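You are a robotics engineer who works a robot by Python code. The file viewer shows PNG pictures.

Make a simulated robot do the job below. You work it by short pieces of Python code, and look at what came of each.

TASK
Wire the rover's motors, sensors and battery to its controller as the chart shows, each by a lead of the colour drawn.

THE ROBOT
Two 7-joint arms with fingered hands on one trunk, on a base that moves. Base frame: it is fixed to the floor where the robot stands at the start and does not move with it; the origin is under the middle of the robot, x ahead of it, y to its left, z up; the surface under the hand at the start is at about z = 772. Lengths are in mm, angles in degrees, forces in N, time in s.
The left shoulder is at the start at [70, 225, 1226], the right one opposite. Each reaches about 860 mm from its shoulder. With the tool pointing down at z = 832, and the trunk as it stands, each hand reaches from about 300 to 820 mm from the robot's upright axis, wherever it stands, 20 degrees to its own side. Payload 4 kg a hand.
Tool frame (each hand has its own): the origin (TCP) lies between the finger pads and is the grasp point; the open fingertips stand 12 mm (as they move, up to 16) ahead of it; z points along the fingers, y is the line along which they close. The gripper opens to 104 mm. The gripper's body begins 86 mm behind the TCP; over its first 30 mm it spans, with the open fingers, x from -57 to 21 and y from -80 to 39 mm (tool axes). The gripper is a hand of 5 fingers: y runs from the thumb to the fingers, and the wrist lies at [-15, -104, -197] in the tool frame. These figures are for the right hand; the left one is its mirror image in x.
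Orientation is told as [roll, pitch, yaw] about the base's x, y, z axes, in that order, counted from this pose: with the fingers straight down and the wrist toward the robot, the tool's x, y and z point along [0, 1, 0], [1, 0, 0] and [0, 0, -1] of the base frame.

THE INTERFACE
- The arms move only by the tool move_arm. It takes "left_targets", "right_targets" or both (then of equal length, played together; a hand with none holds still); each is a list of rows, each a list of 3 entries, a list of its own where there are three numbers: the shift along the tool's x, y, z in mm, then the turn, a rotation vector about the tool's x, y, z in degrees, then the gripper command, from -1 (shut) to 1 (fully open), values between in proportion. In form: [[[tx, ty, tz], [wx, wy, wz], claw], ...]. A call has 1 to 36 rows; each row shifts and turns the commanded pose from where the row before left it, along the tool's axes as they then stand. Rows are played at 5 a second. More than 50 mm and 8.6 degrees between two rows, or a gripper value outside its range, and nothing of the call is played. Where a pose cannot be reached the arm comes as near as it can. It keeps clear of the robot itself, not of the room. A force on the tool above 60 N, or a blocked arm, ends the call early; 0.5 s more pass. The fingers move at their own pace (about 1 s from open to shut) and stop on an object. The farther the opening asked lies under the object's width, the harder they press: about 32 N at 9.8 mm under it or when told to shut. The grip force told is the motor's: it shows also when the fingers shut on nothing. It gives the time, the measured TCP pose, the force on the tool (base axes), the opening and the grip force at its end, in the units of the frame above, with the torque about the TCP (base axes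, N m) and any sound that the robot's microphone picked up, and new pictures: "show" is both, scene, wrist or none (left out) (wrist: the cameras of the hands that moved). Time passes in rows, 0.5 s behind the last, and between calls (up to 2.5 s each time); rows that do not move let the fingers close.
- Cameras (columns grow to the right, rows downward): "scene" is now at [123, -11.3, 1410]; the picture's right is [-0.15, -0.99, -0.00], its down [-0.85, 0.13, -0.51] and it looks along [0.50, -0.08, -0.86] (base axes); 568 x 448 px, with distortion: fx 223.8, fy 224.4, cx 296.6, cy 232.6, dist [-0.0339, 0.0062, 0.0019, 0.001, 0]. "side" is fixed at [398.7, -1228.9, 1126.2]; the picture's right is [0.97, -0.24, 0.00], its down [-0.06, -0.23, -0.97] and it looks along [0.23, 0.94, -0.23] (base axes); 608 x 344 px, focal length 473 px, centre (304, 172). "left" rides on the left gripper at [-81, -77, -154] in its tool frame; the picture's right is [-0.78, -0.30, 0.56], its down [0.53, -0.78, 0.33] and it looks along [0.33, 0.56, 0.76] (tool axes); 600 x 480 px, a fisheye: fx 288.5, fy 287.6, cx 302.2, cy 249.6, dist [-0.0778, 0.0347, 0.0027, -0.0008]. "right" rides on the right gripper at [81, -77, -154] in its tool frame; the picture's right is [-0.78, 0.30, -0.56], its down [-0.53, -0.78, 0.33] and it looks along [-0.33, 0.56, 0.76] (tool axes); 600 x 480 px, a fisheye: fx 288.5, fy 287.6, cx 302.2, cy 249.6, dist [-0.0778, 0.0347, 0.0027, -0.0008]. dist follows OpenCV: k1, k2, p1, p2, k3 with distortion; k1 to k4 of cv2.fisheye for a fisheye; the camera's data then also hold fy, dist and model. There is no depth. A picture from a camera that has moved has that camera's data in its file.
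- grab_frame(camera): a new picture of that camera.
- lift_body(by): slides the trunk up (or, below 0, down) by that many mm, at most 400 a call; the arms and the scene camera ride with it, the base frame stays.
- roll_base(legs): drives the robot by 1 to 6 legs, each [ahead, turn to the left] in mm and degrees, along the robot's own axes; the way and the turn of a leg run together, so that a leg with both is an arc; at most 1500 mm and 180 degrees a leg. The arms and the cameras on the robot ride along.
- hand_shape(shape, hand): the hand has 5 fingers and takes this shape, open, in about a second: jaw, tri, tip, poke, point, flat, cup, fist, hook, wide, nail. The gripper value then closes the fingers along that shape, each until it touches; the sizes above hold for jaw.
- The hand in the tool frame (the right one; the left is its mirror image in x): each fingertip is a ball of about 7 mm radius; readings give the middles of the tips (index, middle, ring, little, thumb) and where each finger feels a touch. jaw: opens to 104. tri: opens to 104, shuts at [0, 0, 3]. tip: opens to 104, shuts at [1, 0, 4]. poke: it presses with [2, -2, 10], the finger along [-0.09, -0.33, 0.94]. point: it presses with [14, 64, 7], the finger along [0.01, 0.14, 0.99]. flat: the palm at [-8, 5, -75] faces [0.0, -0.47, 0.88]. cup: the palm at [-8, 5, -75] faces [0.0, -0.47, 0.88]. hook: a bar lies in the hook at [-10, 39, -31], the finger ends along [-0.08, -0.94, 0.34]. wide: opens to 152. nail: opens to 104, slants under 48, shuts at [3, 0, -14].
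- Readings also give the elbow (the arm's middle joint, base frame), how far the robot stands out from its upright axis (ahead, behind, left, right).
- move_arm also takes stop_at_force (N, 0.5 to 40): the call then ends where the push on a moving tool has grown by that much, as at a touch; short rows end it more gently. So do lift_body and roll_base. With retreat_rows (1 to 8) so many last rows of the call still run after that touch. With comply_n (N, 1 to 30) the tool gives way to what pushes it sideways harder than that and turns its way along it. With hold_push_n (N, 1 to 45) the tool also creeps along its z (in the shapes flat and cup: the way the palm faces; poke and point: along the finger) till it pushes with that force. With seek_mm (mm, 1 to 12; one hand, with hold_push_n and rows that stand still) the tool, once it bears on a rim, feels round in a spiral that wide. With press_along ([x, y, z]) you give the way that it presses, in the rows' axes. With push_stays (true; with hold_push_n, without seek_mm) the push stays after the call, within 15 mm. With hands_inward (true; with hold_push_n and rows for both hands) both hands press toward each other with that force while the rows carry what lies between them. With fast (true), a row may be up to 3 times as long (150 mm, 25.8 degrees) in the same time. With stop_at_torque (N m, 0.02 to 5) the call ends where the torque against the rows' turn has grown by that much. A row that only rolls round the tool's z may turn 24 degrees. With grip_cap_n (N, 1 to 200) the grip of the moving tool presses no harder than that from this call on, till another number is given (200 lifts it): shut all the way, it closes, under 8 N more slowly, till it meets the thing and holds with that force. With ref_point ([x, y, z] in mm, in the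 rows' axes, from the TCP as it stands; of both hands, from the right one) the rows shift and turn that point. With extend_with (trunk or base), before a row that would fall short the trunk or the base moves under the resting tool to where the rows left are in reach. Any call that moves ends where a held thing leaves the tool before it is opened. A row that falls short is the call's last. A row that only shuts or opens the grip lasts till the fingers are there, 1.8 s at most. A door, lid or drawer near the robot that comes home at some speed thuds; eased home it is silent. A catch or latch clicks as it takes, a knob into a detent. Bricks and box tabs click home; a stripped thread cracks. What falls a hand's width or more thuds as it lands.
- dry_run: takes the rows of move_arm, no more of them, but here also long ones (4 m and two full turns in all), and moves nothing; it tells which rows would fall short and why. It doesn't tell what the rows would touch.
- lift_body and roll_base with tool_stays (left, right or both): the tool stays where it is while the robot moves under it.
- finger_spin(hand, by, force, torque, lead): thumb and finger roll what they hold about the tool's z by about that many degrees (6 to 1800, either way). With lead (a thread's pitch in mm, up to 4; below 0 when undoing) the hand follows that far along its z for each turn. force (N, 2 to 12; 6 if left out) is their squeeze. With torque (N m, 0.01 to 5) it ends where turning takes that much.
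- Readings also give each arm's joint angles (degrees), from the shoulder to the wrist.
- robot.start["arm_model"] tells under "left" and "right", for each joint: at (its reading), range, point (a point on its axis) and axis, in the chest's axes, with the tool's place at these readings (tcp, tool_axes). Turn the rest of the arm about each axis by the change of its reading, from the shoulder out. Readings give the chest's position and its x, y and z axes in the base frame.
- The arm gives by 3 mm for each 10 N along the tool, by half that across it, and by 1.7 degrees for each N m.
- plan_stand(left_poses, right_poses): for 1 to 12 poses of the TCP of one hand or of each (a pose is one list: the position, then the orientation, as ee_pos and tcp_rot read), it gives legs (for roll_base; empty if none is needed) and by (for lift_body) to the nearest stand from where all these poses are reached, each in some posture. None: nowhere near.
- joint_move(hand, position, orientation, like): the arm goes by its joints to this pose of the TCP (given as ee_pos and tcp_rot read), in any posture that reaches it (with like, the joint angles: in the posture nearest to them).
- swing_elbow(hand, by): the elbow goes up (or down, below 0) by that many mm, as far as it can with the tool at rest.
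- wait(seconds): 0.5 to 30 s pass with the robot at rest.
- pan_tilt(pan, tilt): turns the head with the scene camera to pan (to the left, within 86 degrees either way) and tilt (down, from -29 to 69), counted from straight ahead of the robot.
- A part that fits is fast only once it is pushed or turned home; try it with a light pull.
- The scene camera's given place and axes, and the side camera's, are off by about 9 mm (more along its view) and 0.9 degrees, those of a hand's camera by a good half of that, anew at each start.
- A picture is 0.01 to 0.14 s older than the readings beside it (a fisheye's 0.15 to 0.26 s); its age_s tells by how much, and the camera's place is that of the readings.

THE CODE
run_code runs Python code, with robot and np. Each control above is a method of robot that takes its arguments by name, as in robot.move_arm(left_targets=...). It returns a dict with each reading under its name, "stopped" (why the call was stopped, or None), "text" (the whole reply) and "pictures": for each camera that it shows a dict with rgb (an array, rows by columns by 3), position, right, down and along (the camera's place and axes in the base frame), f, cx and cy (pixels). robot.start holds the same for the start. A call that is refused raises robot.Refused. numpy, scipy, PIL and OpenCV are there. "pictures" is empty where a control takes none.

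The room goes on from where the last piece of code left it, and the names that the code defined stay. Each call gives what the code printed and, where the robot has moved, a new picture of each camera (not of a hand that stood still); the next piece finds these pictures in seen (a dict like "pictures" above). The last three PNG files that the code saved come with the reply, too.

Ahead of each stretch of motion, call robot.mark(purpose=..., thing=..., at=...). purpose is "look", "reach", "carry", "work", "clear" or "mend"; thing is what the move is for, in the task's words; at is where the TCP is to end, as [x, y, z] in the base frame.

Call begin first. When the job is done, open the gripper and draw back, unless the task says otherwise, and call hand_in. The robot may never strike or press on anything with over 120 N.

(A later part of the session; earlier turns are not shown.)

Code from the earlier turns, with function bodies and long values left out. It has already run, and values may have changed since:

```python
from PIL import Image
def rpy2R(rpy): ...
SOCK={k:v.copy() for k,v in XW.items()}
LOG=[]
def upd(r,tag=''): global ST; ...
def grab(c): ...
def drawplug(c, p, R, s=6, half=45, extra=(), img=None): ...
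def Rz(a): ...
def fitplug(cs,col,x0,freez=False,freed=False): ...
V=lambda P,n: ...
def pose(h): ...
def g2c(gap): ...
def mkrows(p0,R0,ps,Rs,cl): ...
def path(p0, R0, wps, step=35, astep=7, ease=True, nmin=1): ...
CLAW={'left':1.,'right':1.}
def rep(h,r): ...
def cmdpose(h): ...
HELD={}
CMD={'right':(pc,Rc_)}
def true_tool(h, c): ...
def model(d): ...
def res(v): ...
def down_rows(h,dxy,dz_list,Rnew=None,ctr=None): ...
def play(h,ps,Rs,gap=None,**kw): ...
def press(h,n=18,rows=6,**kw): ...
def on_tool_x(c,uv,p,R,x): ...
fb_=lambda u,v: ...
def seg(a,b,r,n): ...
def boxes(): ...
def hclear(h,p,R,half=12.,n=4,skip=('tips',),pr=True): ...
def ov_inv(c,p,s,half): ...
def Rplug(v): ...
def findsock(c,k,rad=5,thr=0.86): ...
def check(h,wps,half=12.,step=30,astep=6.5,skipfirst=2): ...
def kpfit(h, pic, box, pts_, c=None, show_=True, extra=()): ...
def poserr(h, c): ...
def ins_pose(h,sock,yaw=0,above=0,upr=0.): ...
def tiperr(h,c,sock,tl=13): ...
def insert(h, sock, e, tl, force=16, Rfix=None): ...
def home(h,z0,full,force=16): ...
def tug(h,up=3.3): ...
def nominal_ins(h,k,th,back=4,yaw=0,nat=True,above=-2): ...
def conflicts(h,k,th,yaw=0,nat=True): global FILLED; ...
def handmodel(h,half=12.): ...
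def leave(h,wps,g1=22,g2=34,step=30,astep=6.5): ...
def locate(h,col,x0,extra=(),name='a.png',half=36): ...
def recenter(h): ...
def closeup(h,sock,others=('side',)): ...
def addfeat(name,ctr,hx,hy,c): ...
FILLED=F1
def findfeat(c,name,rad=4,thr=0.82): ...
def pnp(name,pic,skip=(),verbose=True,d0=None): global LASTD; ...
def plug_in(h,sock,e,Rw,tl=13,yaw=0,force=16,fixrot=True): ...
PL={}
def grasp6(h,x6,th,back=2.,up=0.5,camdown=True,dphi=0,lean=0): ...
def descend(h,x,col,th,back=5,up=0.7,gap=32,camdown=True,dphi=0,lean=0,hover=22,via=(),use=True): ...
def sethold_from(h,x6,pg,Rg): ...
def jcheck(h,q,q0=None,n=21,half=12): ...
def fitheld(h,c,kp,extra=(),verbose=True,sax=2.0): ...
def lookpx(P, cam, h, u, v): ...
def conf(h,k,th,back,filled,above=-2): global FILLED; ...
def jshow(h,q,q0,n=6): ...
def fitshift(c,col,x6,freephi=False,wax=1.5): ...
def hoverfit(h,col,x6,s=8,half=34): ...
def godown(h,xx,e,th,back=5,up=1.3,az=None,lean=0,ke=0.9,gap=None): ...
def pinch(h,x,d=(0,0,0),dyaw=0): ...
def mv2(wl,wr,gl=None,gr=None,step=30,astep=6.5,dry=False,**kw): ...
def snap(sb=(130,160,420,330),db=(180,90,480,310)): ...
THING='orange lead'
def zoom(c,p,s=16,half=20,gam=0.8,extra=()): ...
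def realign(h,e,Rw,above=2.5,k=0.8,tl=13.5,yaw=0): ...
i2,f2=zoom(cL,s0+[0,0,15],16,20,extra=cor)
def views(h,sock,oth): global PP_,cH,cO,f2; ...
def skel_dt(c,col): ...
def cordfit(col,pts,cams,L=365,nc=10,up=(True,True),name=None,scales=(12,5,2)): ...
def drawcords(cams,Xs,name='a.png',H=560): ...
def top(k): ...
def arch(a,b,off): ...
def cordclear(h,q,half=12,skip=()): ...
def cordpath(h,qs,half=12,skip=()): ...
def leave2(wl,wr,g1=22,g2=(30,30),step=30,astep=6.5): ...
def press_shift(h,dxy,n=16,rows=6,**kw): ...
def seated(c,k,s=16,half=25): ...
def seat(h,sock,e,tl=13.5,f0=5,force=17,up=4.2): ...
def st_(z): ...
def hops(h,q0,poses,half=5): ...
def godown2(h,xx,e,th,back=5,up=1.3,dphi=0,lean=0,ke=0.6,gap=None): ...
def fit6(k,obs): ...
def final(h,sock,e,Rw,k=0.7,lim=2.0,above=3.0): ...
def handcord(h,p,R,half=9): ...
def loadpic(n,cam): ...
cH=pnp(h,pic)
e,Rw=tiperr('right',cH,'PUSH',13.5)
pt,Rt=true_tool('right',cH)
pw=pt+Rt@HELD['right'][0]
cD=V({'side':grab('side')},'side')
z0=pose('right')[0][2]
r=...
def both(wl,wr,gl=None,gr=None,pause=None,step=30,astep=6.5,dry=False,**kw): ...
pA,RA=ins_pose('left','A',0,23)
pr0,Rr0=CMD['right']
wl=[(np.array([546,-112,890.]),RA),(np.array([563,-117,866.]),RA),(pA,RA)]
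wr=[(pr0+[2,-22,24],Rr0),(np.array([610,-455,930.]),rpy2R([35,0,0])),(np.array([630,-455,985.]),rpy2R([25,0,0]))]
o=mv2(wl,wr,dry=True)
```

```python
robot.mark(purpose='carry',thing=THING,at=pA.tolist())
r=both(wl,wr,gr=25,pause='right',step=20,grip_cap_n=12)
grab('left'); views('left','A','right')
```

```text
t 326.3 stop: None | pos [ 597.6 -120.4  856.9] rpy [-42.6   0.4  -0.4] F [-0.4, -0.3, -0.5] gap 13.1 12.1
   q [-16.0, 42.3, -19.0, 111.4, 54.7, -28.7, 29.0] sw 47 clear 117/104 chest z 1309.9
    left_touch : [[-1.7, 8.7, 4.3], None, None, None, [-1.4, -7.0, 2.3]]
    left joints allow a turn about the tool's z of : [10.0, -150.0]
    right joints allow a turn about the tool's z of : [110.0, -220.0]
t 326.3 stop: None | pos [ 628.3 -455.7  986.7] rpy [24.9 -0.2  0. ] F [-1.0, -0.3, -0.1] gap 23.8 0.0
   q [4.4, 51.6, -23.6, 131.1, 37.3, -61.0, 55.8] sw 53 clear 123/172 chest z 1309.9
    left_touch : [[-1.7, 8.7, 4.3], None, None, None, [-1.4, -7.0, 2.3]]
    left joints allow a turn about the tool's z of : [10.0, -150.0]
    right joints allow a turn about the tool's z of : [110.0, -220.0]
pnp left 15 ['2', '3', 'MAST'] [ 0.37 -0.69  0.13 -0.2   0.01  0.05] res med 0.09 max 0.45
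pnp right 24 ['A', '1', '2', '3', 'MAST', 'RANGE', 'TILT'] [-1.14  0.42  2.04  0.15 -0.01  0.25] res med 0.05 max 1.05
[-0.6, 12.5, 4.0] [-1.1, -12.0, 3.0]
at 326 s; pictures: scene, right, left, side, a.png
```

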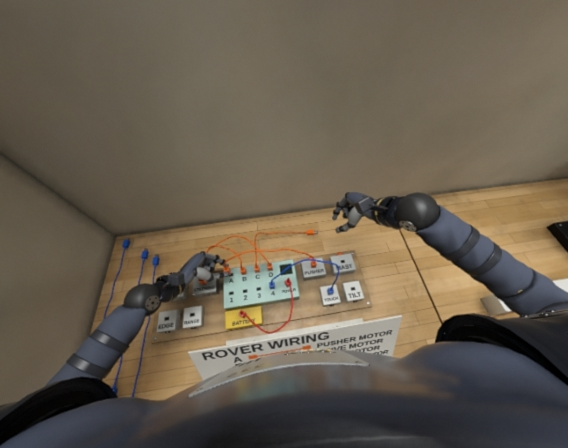

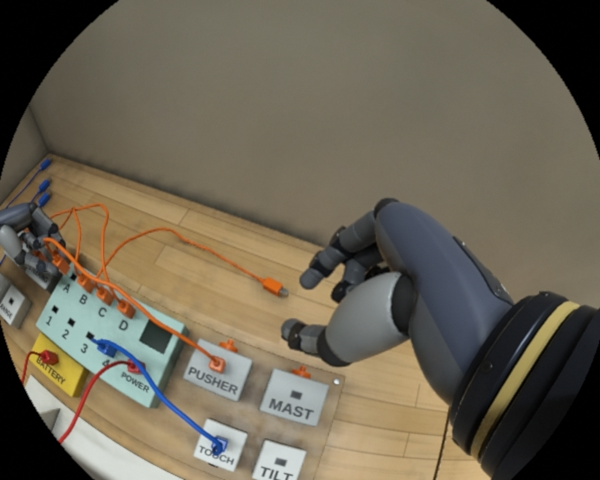

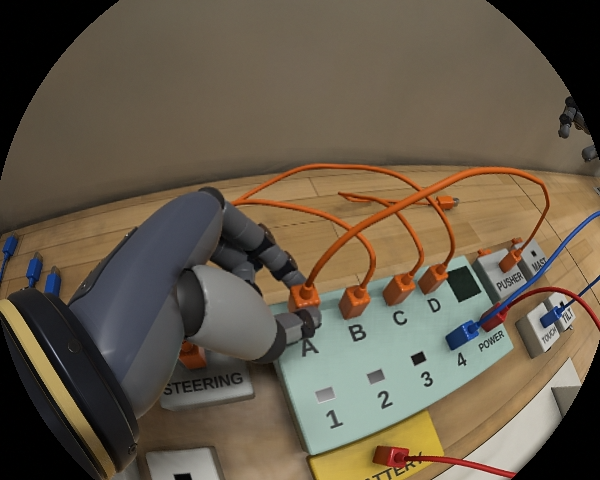

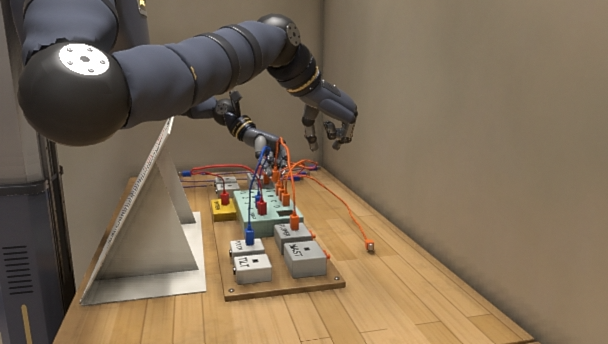

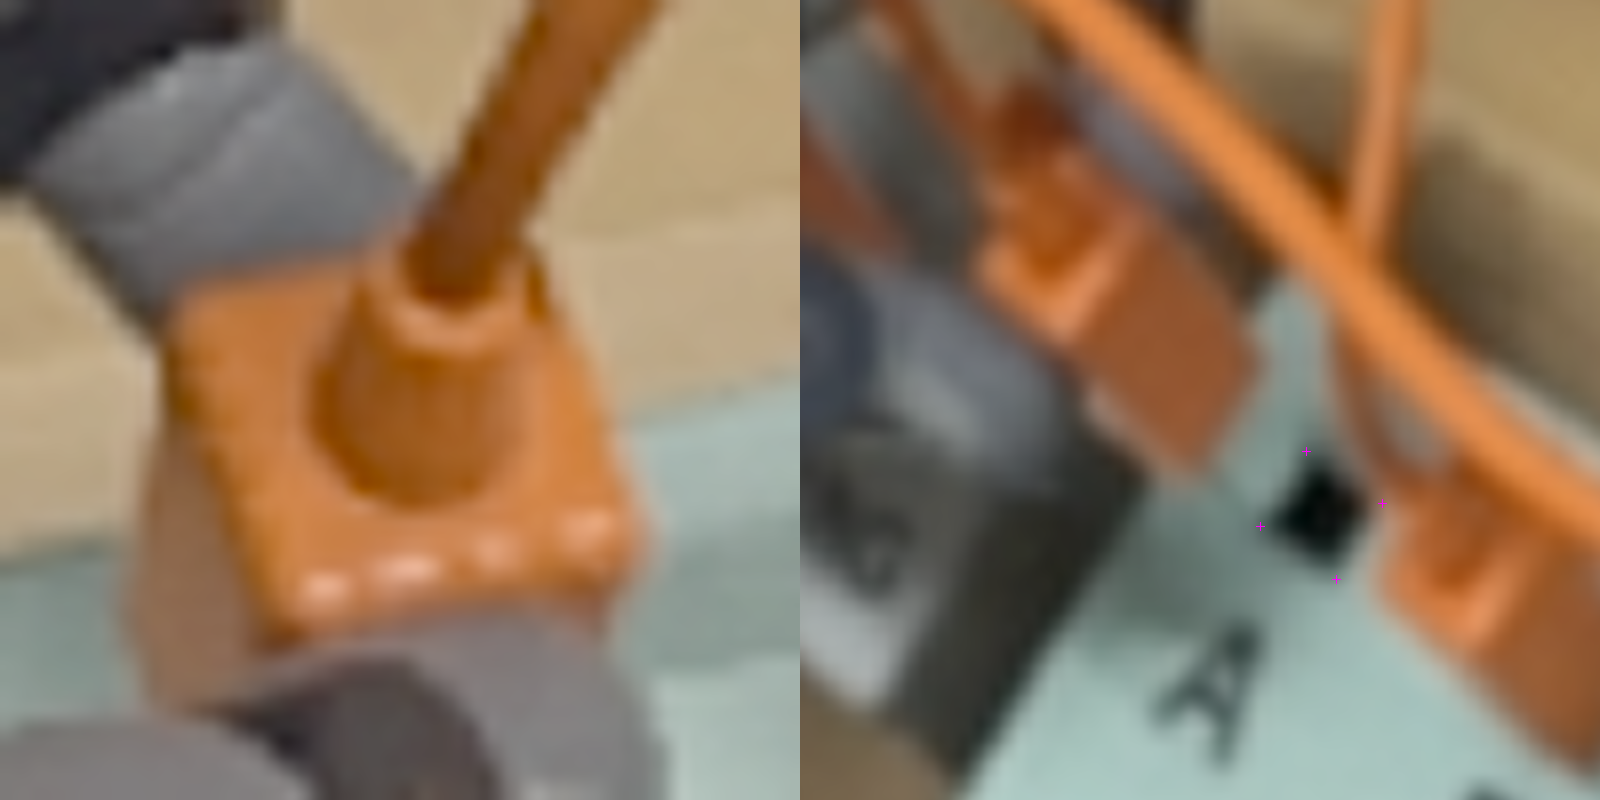

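```python
for i in range(2):
    kpfit('left',PP_['left'],(280,268),[(155,302),(540,235),(655,560),(282,645),(425,405),(450,300),(118,610)],c=cH,extra=[(cO,f2(272,355),(-13.5,-7.5,7.3),.5),(cO,f2(355,215),(-13.5,7.5,7.3),.6),(cO,f2(165,275),(-13.5,-7.5,-7.3),.6),(cO,f2(470,355),(13.5,7.5,7.3),.5),(cO,f2(393,485),(13.5,-7.5,7.3),.5)])
e,Rw=tiperr('left',cH,'A',13.5)
Image.fromarray(np.hstack([seated(cH,k,12,23) for k in('B','C','D')])).save('b.png')
pt,Rt=true_tool('left',cH); hclear('left',pt-e-[0,0,15.5],Rt,8,n=5)
```

```text
held change [ 0.35 -0.82 -2.28  0.38  0.55 -0.78] res [ 2.5  0.2 -0.7  0.1 -0.6 -0.1  0.7 -0.8 -1.3  2.8  0.5 -0.1 -0.2 -0.3 -1.7 -1.8 -0.7 -1.   1.   0.1  1.   0.4  0.2  0.3]
held [ 3.34 -1.12  7.8 ] [ 0.69 -0.    0.72] [-0.  1.  0.]
held change [-0.03 -0.04 -0.04 -0.01  0.08 -0.06] res [ 2.5  0.2 -0.8  0.1 -0.6 -0.1  0.7 -0.8 -1.3  2.8  0.5 -0.1 -0.3 -0.2 -1.8 -1.8 -0.7 -1.   0.9  0.1  0.9  0.4  0.1  0.3]
held [ 3.34 -1.16  7.75] [ 0.69 -0.    0.72] [-0.  1.  0.]
tip-socket [-0.53  3.32  9.13] axis [-0.01  0.02 -1.  ] yaw -0.7
little/STEERrelief 5, little/STEERplug 9, thumb/ctrl 15, palm/STEERrelief 16, index/ctrl 18
at 326 s; pictures: k.png, b.png
```

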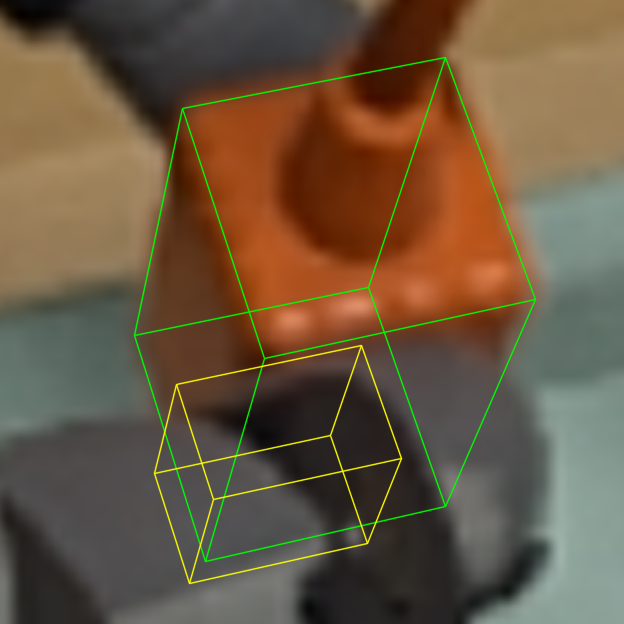

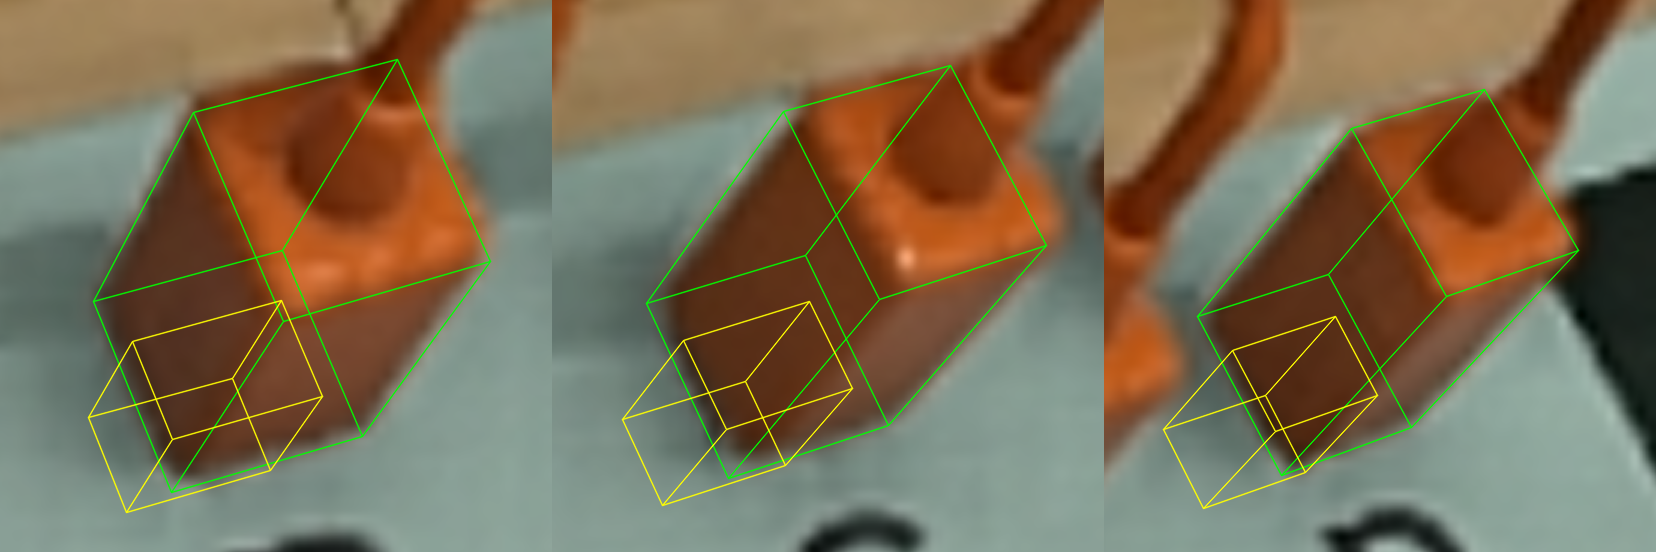

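```python
ok=final('left','A',e,Rw,k=0.7,above=3.5); print(ok,FILLED)
```

```text
t 327.3 stop: None | pos [ 598.8 -123.1  850.2] rpy [-43.4  -0.    0.2] F [-0.4, -0.9, 0.3] gap 13.1 12.1
   q [-15.9, 41.6, -19.8, 110.0, 55.5, -26.8, 27.9] sw 46 clear 116/107 chest z 1309.9
    left_touch : [[-0.8, 9.3, 3.3], None, None, None, [-2.0, -6.6, 2.9]]
    left joints allow a turn about the tool's z of : [10.0, -100.0]
   tips moved [[0.0, 0.0, 0.0], [0.0, 0.0, 0.0]]
pnp left 14 ['2', '3', 'MAST'] [ 0.64 -1.4  -0.42 -0.16  0.09 -0.03] res med 0.09 max 0.53
tip-socket [ 1.15 -0.51  3.49] axis [-0.  0. -1.] yaw -0.1
t 329.7 stop: stopped in row 9 (left hand): the force on the tool changed by as much as was asked; the commanded pose now lies on the row's line, as far along as the tool got | pos [ 598.1 -124.2  838.5] rpy [-43.5   0.    0.2] F [0.5, 0.0, 1.5] gap 13.4 12.1
   q [-15.2, 41.4, -21.3, 107.9, 56.8, -25.2, 26.1] sw 47 clear 116/109 chest z 1309.9
    left_touch : [[-0.5, 9.0, 4.3], None, None, None, [0.0, -6.5, 3.4]]
    left joints allow a turn about the tool's z of : [0.0, -150.0]
    stopped in row 9 (left hand) : the force on the tool changed by as much as was asked; the commanded pose now lies on the row's line, as far along as the tool got
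   tip in 8.2 of 13.5
t 331.2 stop: None | pos [ 598.7 -123.4  835.9] rpy [-43.7  -0.5   0.3] F [-2.9, 2.0, 16.6] gap 11.5 32.3
   q [-14.7, 41.7, -22.3, 106.8, 58.4, -23.6, 24.7] sw 48 clear 116/108 chest z 1309.3
    left_mean force : [-2.18, 1.4, 13.67]
    left_touch : [[-1.1, 8.7, 2.7], None, None, None, [-3.3, -5.5, 3.2]]
    right_mean force : [0.21, 0.04, -0.18]
    left joints allow a turn about the tool's z of : [0.0, -160.0]
   sank 2.6 cmd [ 596.42 -123.28  829.29]
   total 14.3 of 17.0
False {'C', 'POW', 'BAT', 'STEER', 'D', 'B', 'PUSH', '4', 'DRIVE', 'TOUCH'}
at 331 s; pictures: scene, left, side
```

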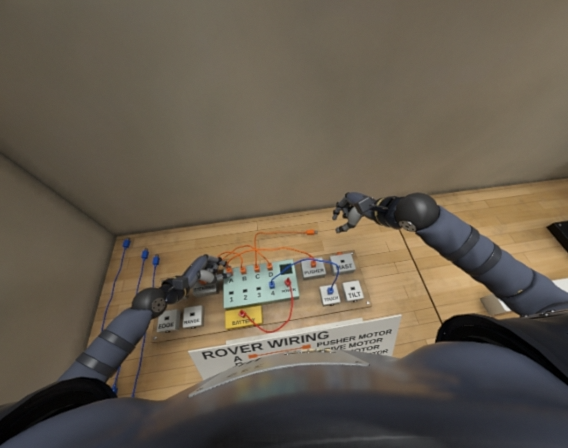

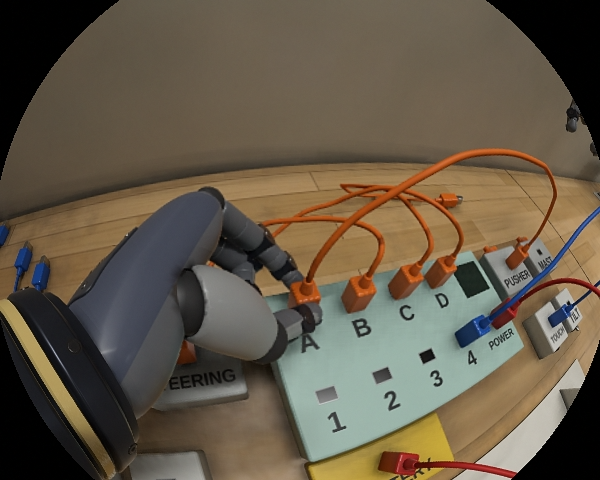

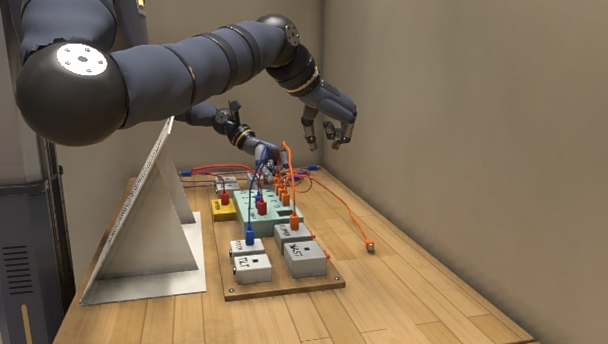

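```python
for i in(-1,): print(LOG[i][1]['left_torque'],LOG[i][1]['left_ft_force'],LOG[i][1]['left_fingertips'])
print([(l[1]['left_torque'],l[1]['left_ft_force']) for l in LOG if l[0]=='press' and l[1]['left_ft_force'][2]>10])
views('left','A','right')
Image.fromarray(np.hstack([seated(cO,'A',16,24),seated(cH,'STEER',12,32)])).save('b.png')
```

```text
[0.03, -0.02, -0.06] [-2.9, 2.0, 16.6] [[-0.9, 13.4, 2.9], [8.4, -2.5, -59.4], [24.5, -4.3, -65.5], [37.6, -4.7, -69.5], [-3.1, -11.5, 1.8]]
[([-0.06, 0.04, -0.03], [-0.2, 3.6, 13.6]), ([-0.04, -0.13, 0.02], [2.8, -0.3, 14.6]), ([-0.02, -0.01, 0.0], [-1.5, 2.8, 14.7]), ([-0.04, -0.03, -0.02], [-3.8, 0.8, 12.2]), ([-0.08, -0.01, -0.02], [-6.4, 3.8, 20.5]), ([-0.04, -0.11, 0.01], [-0.8, -0.5, 16.5]), ([-0.05, -0.17, 0.01], [2.3, 0.7, 16.5]), ([-0.11, -0.1, -0.06], [-1.1, 2.3, 26.0]), ([-0.05, 0.0, -0.03], [-3.2, 2.1, 15.1]), ([-0.05, 0.02, -0.07], [-4.4, 2.6, 15.2]), ([-0.07, 0.0, 0.04], [-2.8, 3.3, 16.9]), ([-0.12, -0.02, 0.0], [-3.2, 2.7, 21.4]), ([0.03, -0.02, -0.06], [-2.9, 2.0, 16.6])]
pnp left 15 ['1', '2', '3', 'MAST'] [-0.08 -1.47 -0.83 -0.17  0.15  0.08] res med 0.11 max 0.49
pnp right 23 ['1', '2', '3', 'MAST', 'RANGE', 'TILT'] [-0.46  0.74  0.69  0.04  0.1   0.1 ] res med 0.06 max 0.25
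[-0.9, 13.4, 2.9] [-3.1, -11.5, 1.8]
at 331 s; pictures: a.png, b.png
```

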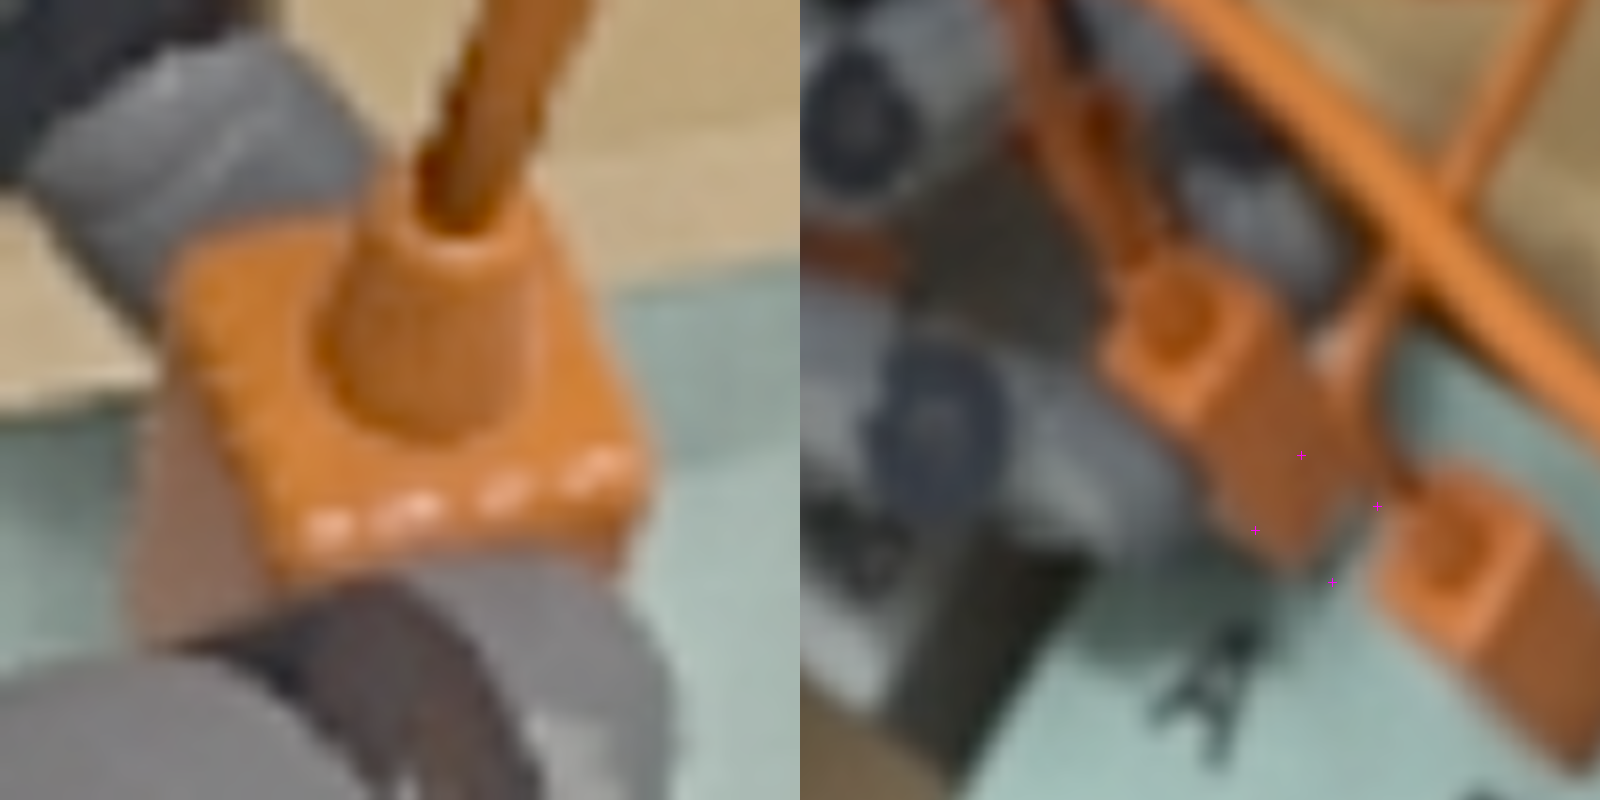

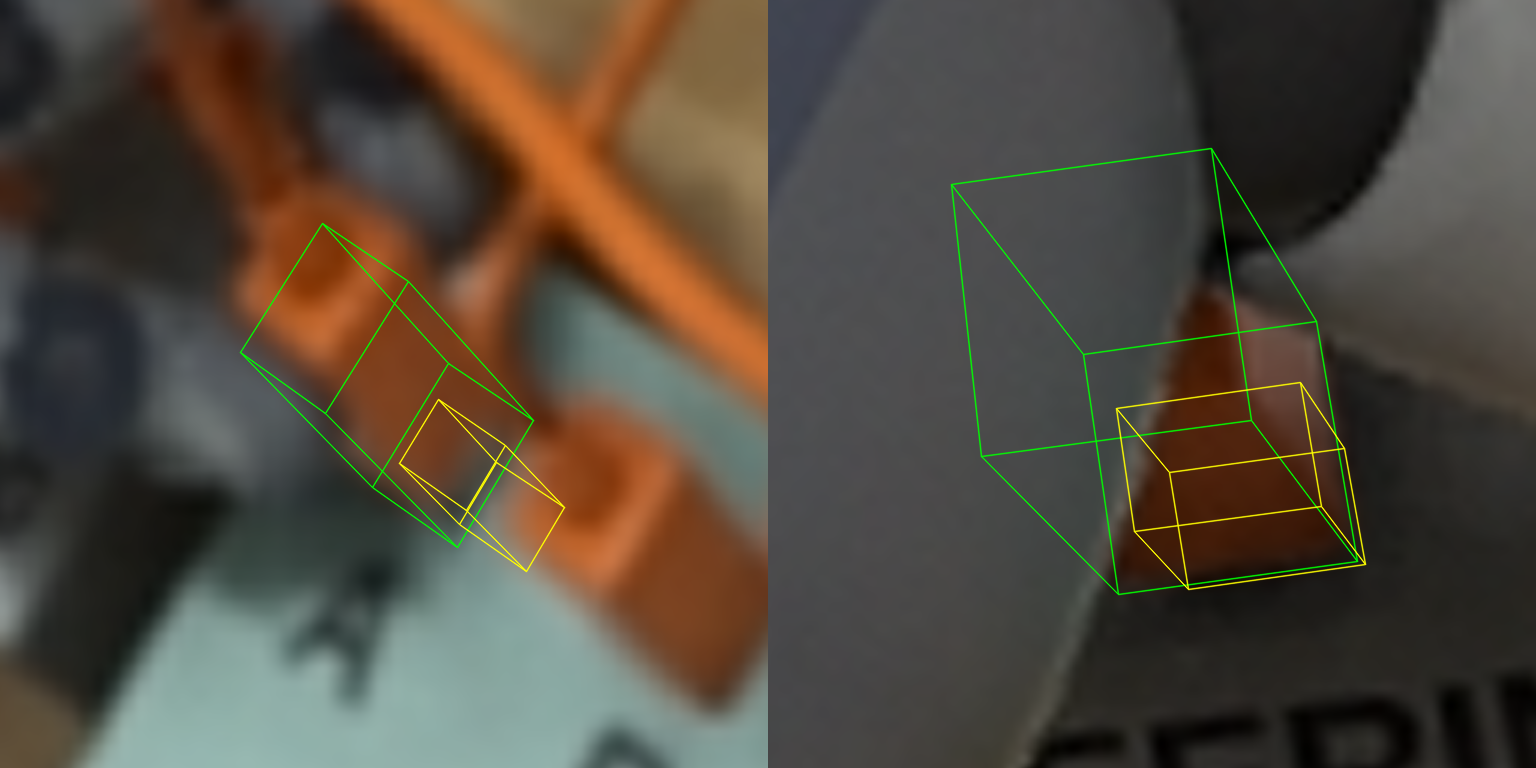

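```python
r=press_shift('left',(-3.0,0.8),20,7)
if 'heard' in r: r=tug('left',4.2); FILLED.add('A')
```

```text
t 332.8 stop: None | pos [ 597.2 -122.6  830.8] rpy [-43.9  -0.9   0.4] F [-0.9, -0.3, 20.1] gap 12.0 32.0
   q [-14.7, 42.0, -23.1, 105.8, 59.6, -21.8, 23.3] sw 48 clear 115/107 chest z 1309.4
    left_mean force : [0.01, 0.57, 15.23]
    left_touch : [[-1.2, 10.1, 3.1], None, None, None, [-2.7, -5.4, 2.2]]
    right_mean force : [-0.16, 0.36, 0.15]
    left joints allow a turn about the tool's z of : [0.0, -110.0]
    heard : snap
   sank 5.1 cmd [ 593.23 -122.7   822.07]
t 333.5 stop: None | pos [ 595.7 -123.2  833.3] rpy [-43.5  -0.1   0.2] F [2.6, -0.2, -1.2] gap 11.4 32.0
   q [-15.5, 41.7, -22.0, 107.2, 57.6, -23.7, 25.1] sw 48 clear 113/108 chest z 1308.1
    left_touch : [[-1.7, 10.3, 3.9], None, None, None, [-1.1, -6.5, 2.3]]
    left joints allow a turn about the tool's z of : [0.0, -150.0]
at 334 s; pictures: scene, left, side
```

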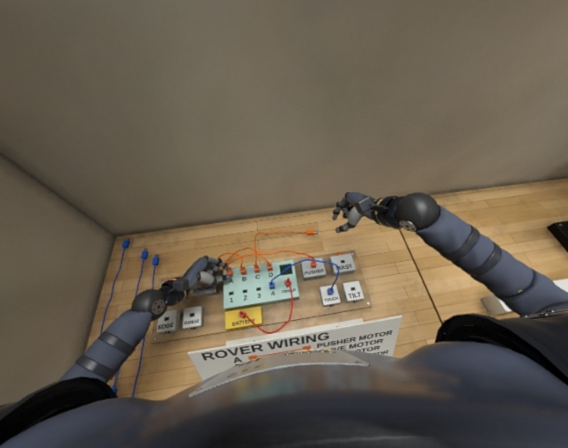

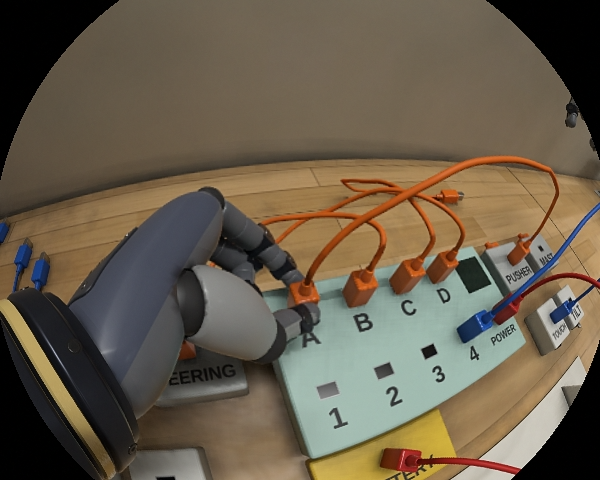

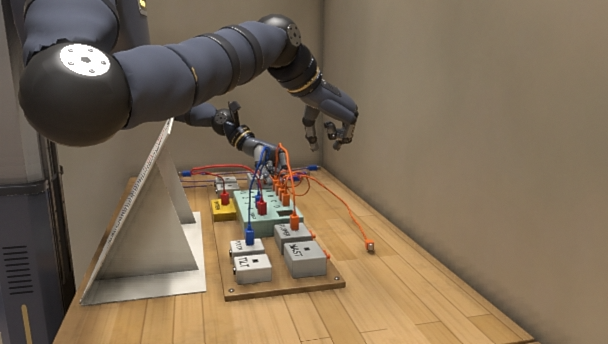

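```python
P={c:grab(c) for c in('scene','side','left','right')}; cR=pnp('right',P['right']); cS=pnp('scene',P['scene']); cL=pnp('left',P['left']); cD=V(P,'side')
Image.fromarray(np.hstack([zoom(cR,np.array([620,-70,850.]),8,50)[0],zoom(cS,np.array([620,-70,850.]),10,40)[0]])).save('a.png')
Image.fromarray(np.hstack([zoom(cL,np.array([620,-100,850.]),5,80)[0],seated(cR,'A',16,25)])).save('b.png')
```

```text
pnp right 22 ['1', '2', '3', 'MAST', 'RANGE', 'TILT'] [-0.28  0.97  0.83  0.09  0.01  0.12] res med 0.06 max 0.27
pnp scene 7 ['1', '2', '3', 'MAST', 'EDGE', 'RANGE', 'TILT'] [ 0.33 -0.16 -0.42 -0.02 -0.02  0.01] res med 0.01 max 0.06
pnp left 16 ['1', '2', '3', 'MAST'] [-0.9  -0.73  0.17 -0.01  0.11  0.06] res med 0.10 max 0.53
at 334 s; pictures: a.png, b.png
```

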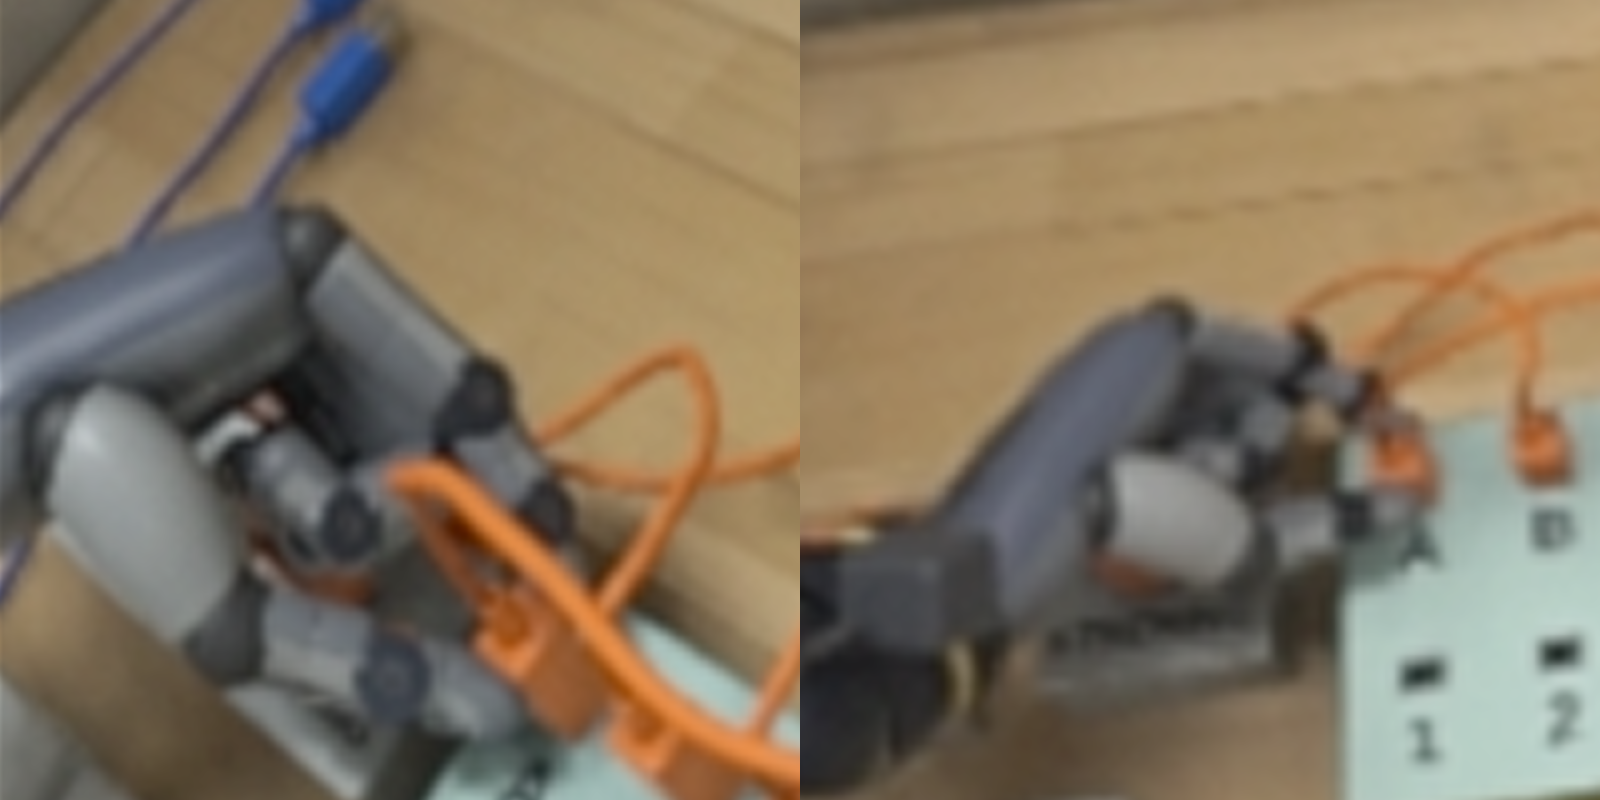

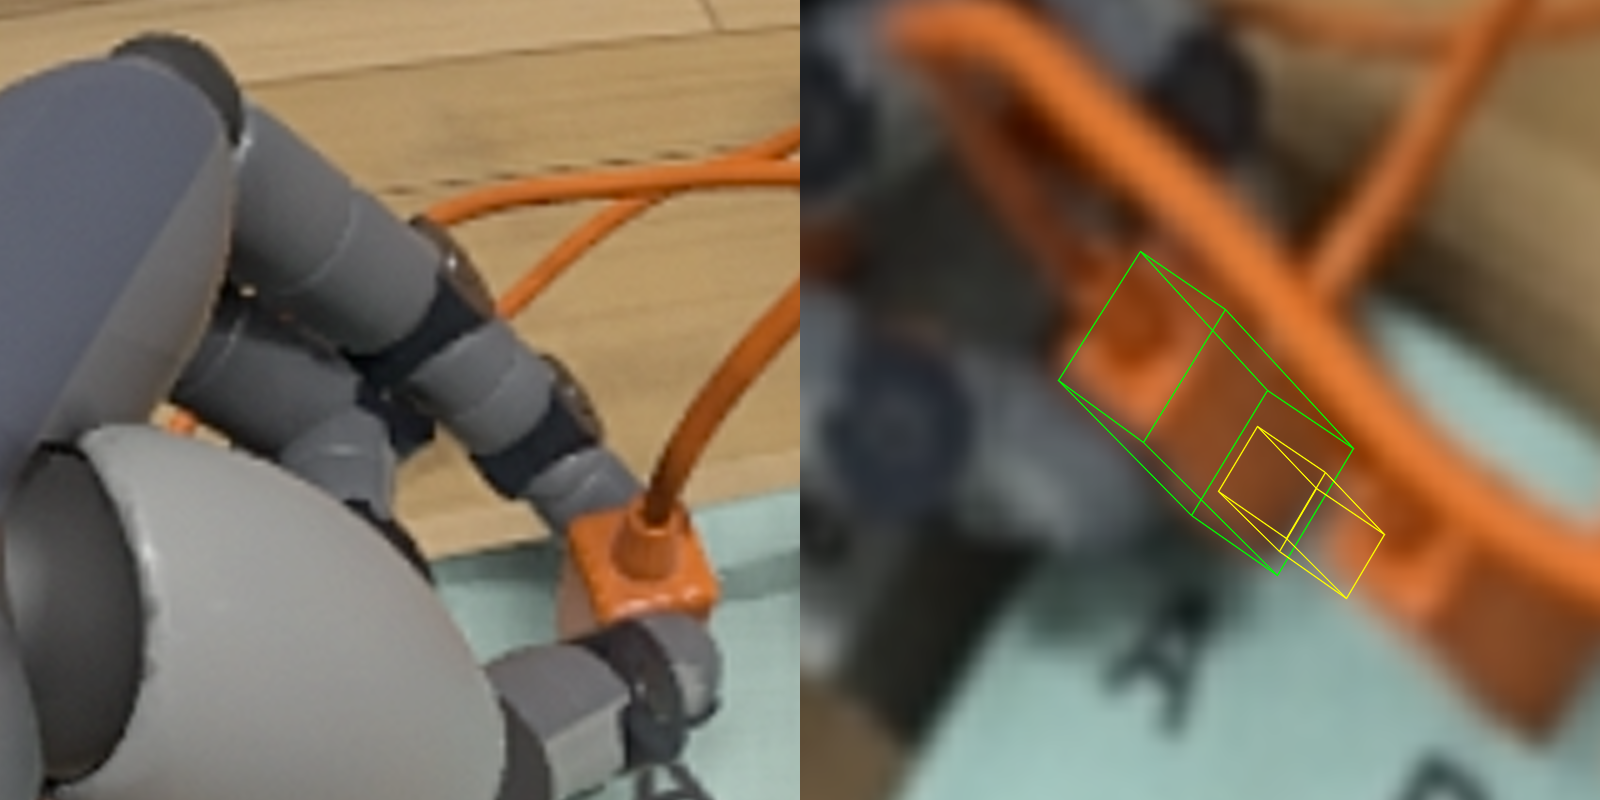

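```python
h='left'; p0,R0=CMD[h]; p0=p0.copy()
wps=[(np.array([597,-106,858.]),R0),(np.array([555,-100,878.]),R0),(np.array([510,-85,905.]),rpy2R([-38,0,0]))]
o=check(h,wps,12)
robot.mark(purpose='clear',thing=THING,at=wps[-1][0].tolist())
r=leave(h,wps,22,24,step=18)
P=snap()
```

```text
n 6 ok True end [-42.  49.  -2. 130.  46. -27.  36.] sw 52 clear min [66. 71.] end [66. 71.] maxstep 7.0 min|j6| 24.0
every row is in reach
hand min (('little', 'STEERrelief'), np.float64(20.757926829382253)) row 2 of 6
other arm 362
t 337.4 stop: None | pos [510. -84. 905.] rpy [-37.8  -0.3   0.2] F [-0.1, -0.2, 0.1] gap 24.5 0.2
   q [-42.7, 48.3, -1.5, 130.0, 46.3, -27.3, 35.2] sw 51 clear 64/74 chest z 1309.4
    left joints allow a turn about the tool's z of : [20.0, -80.0]
at 337 s; pictures: scene, left, side, a.png, b.png, c.png
```

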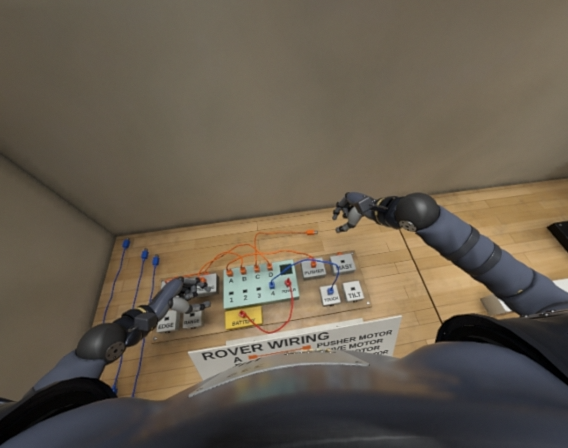

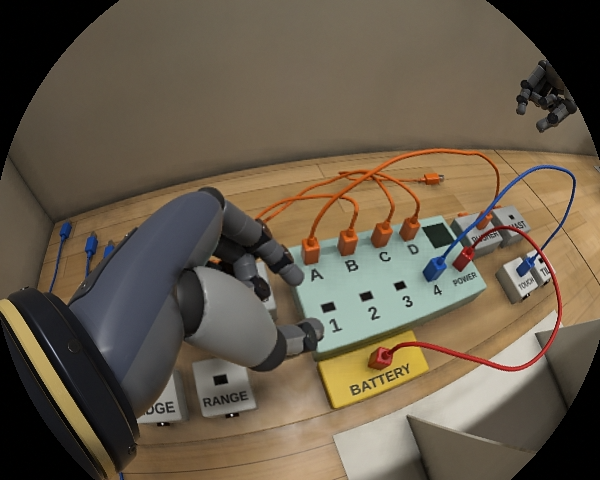

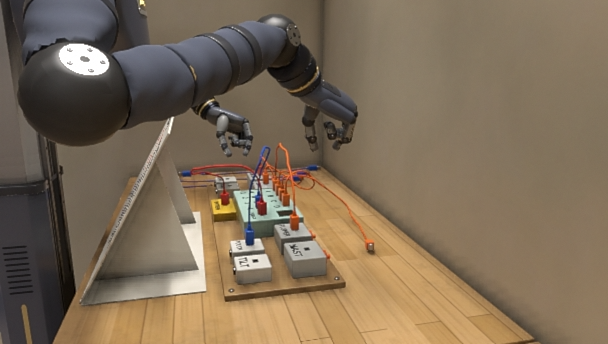

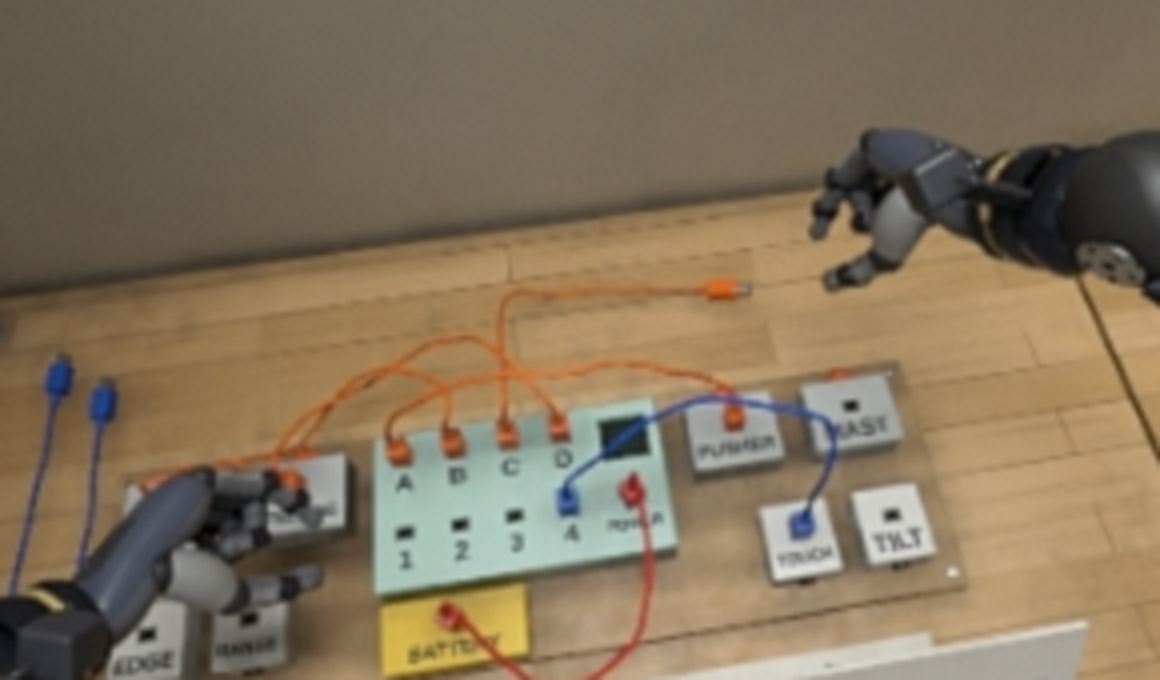

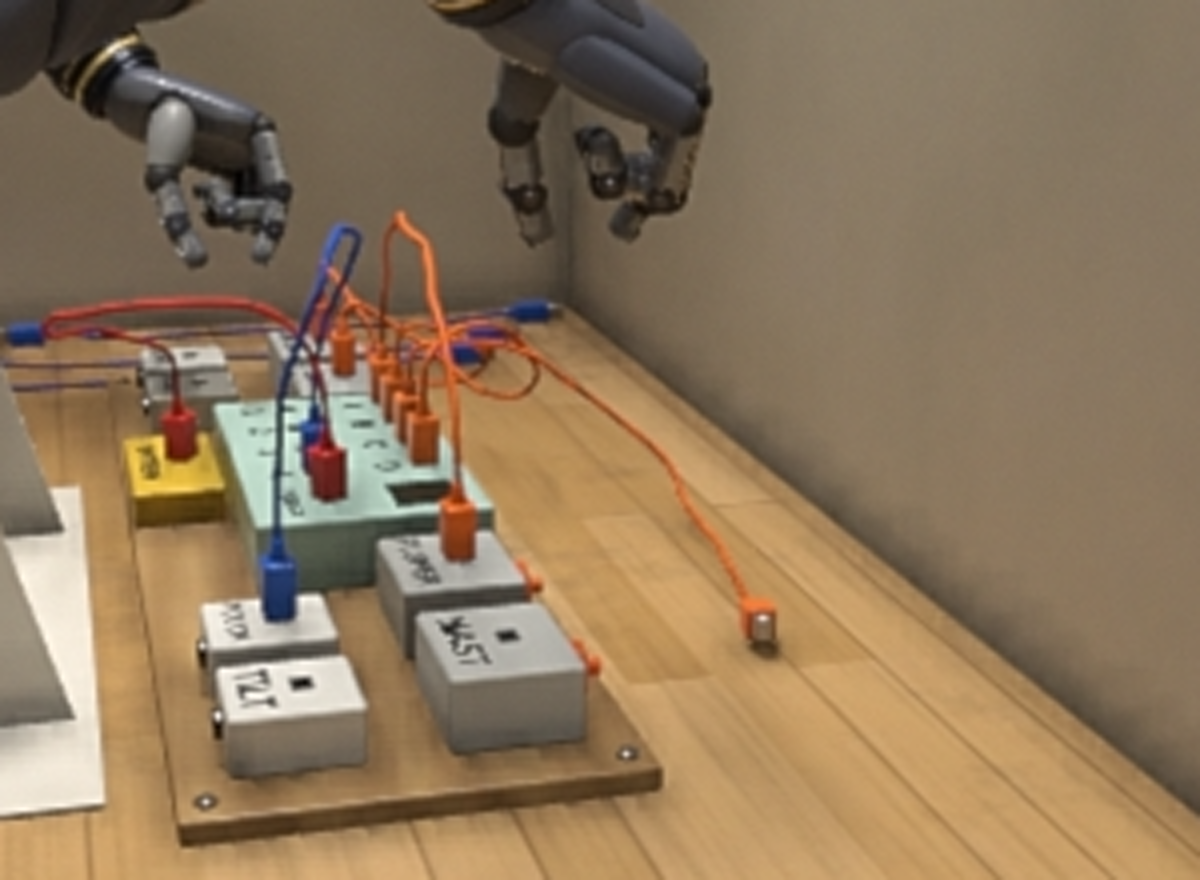

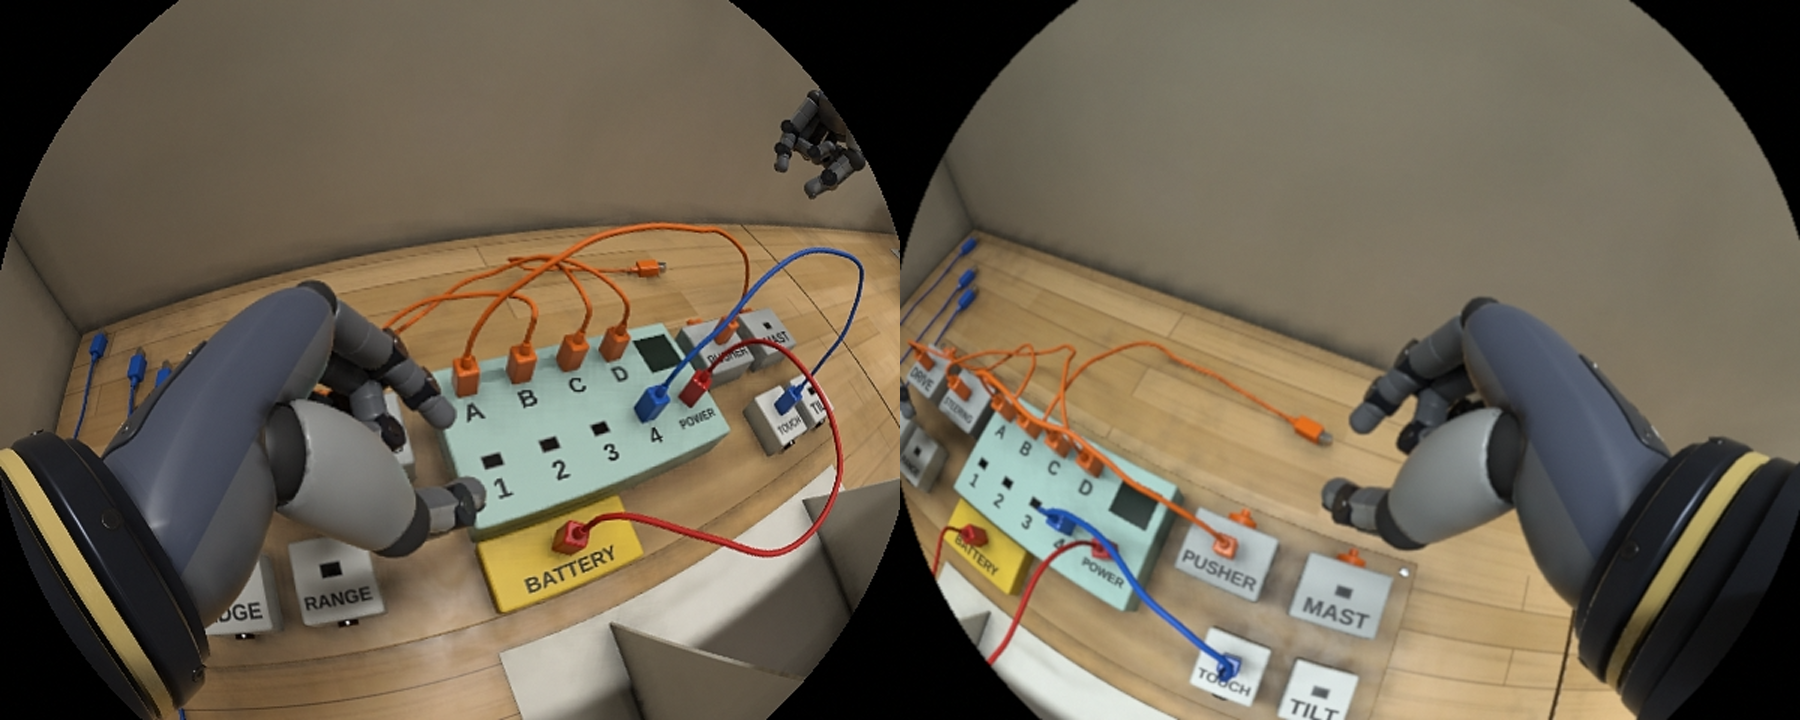

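```python
cR=pnp('right',P['right']); cS=pnp('scene',P['scene']); cL=pnp('left',P['left']); cD=V(P,'side')
Image.fromarray(np.hstack([seated(cL,k,14,18) for k in('A','B','C')])).save('b.png')
xm,_,e3=fitplug([cR,cS,cD,cL],'orange',PL['Cm'],freez=True); print(xm,e3)
ims=[drawplug(c_,xm[:3],Rz(xm[3]),20,18) for c_ in(cR,cD)]
Image.fromarray(np.vstack([np.hstack([i[0] for i in ims]),np.hstack([i[1] for i in ims])])).save('a.png')
```

```text
pnp right 22 ['1', '2', '3', 'MAST', 'RANGE', 'TILT'] [ 0.83  0.22 -0.04  0.14  0.13  0.08] res med 0.05 max 0.23
pnp scene 7 ['1', '2', '3', 'MAST', 'EDGE', 'RANGE', 'TILT'] [ 0.61 -0.26 -0.57 -0.03 -0.04  0.04] res med 0.03 max 0.07
pnp left 23 ['1', '2', '3', 'MAST', 'RANGE', 'TILT'] [ 0.69 -1.57  0.64 -0.15  0.17 -0.04] res med 0.06 max 0.34
[ 732.44 -413.5   770.89  -99.63] 0.18382832
at 337 s; pictures: b.png, a.png
```

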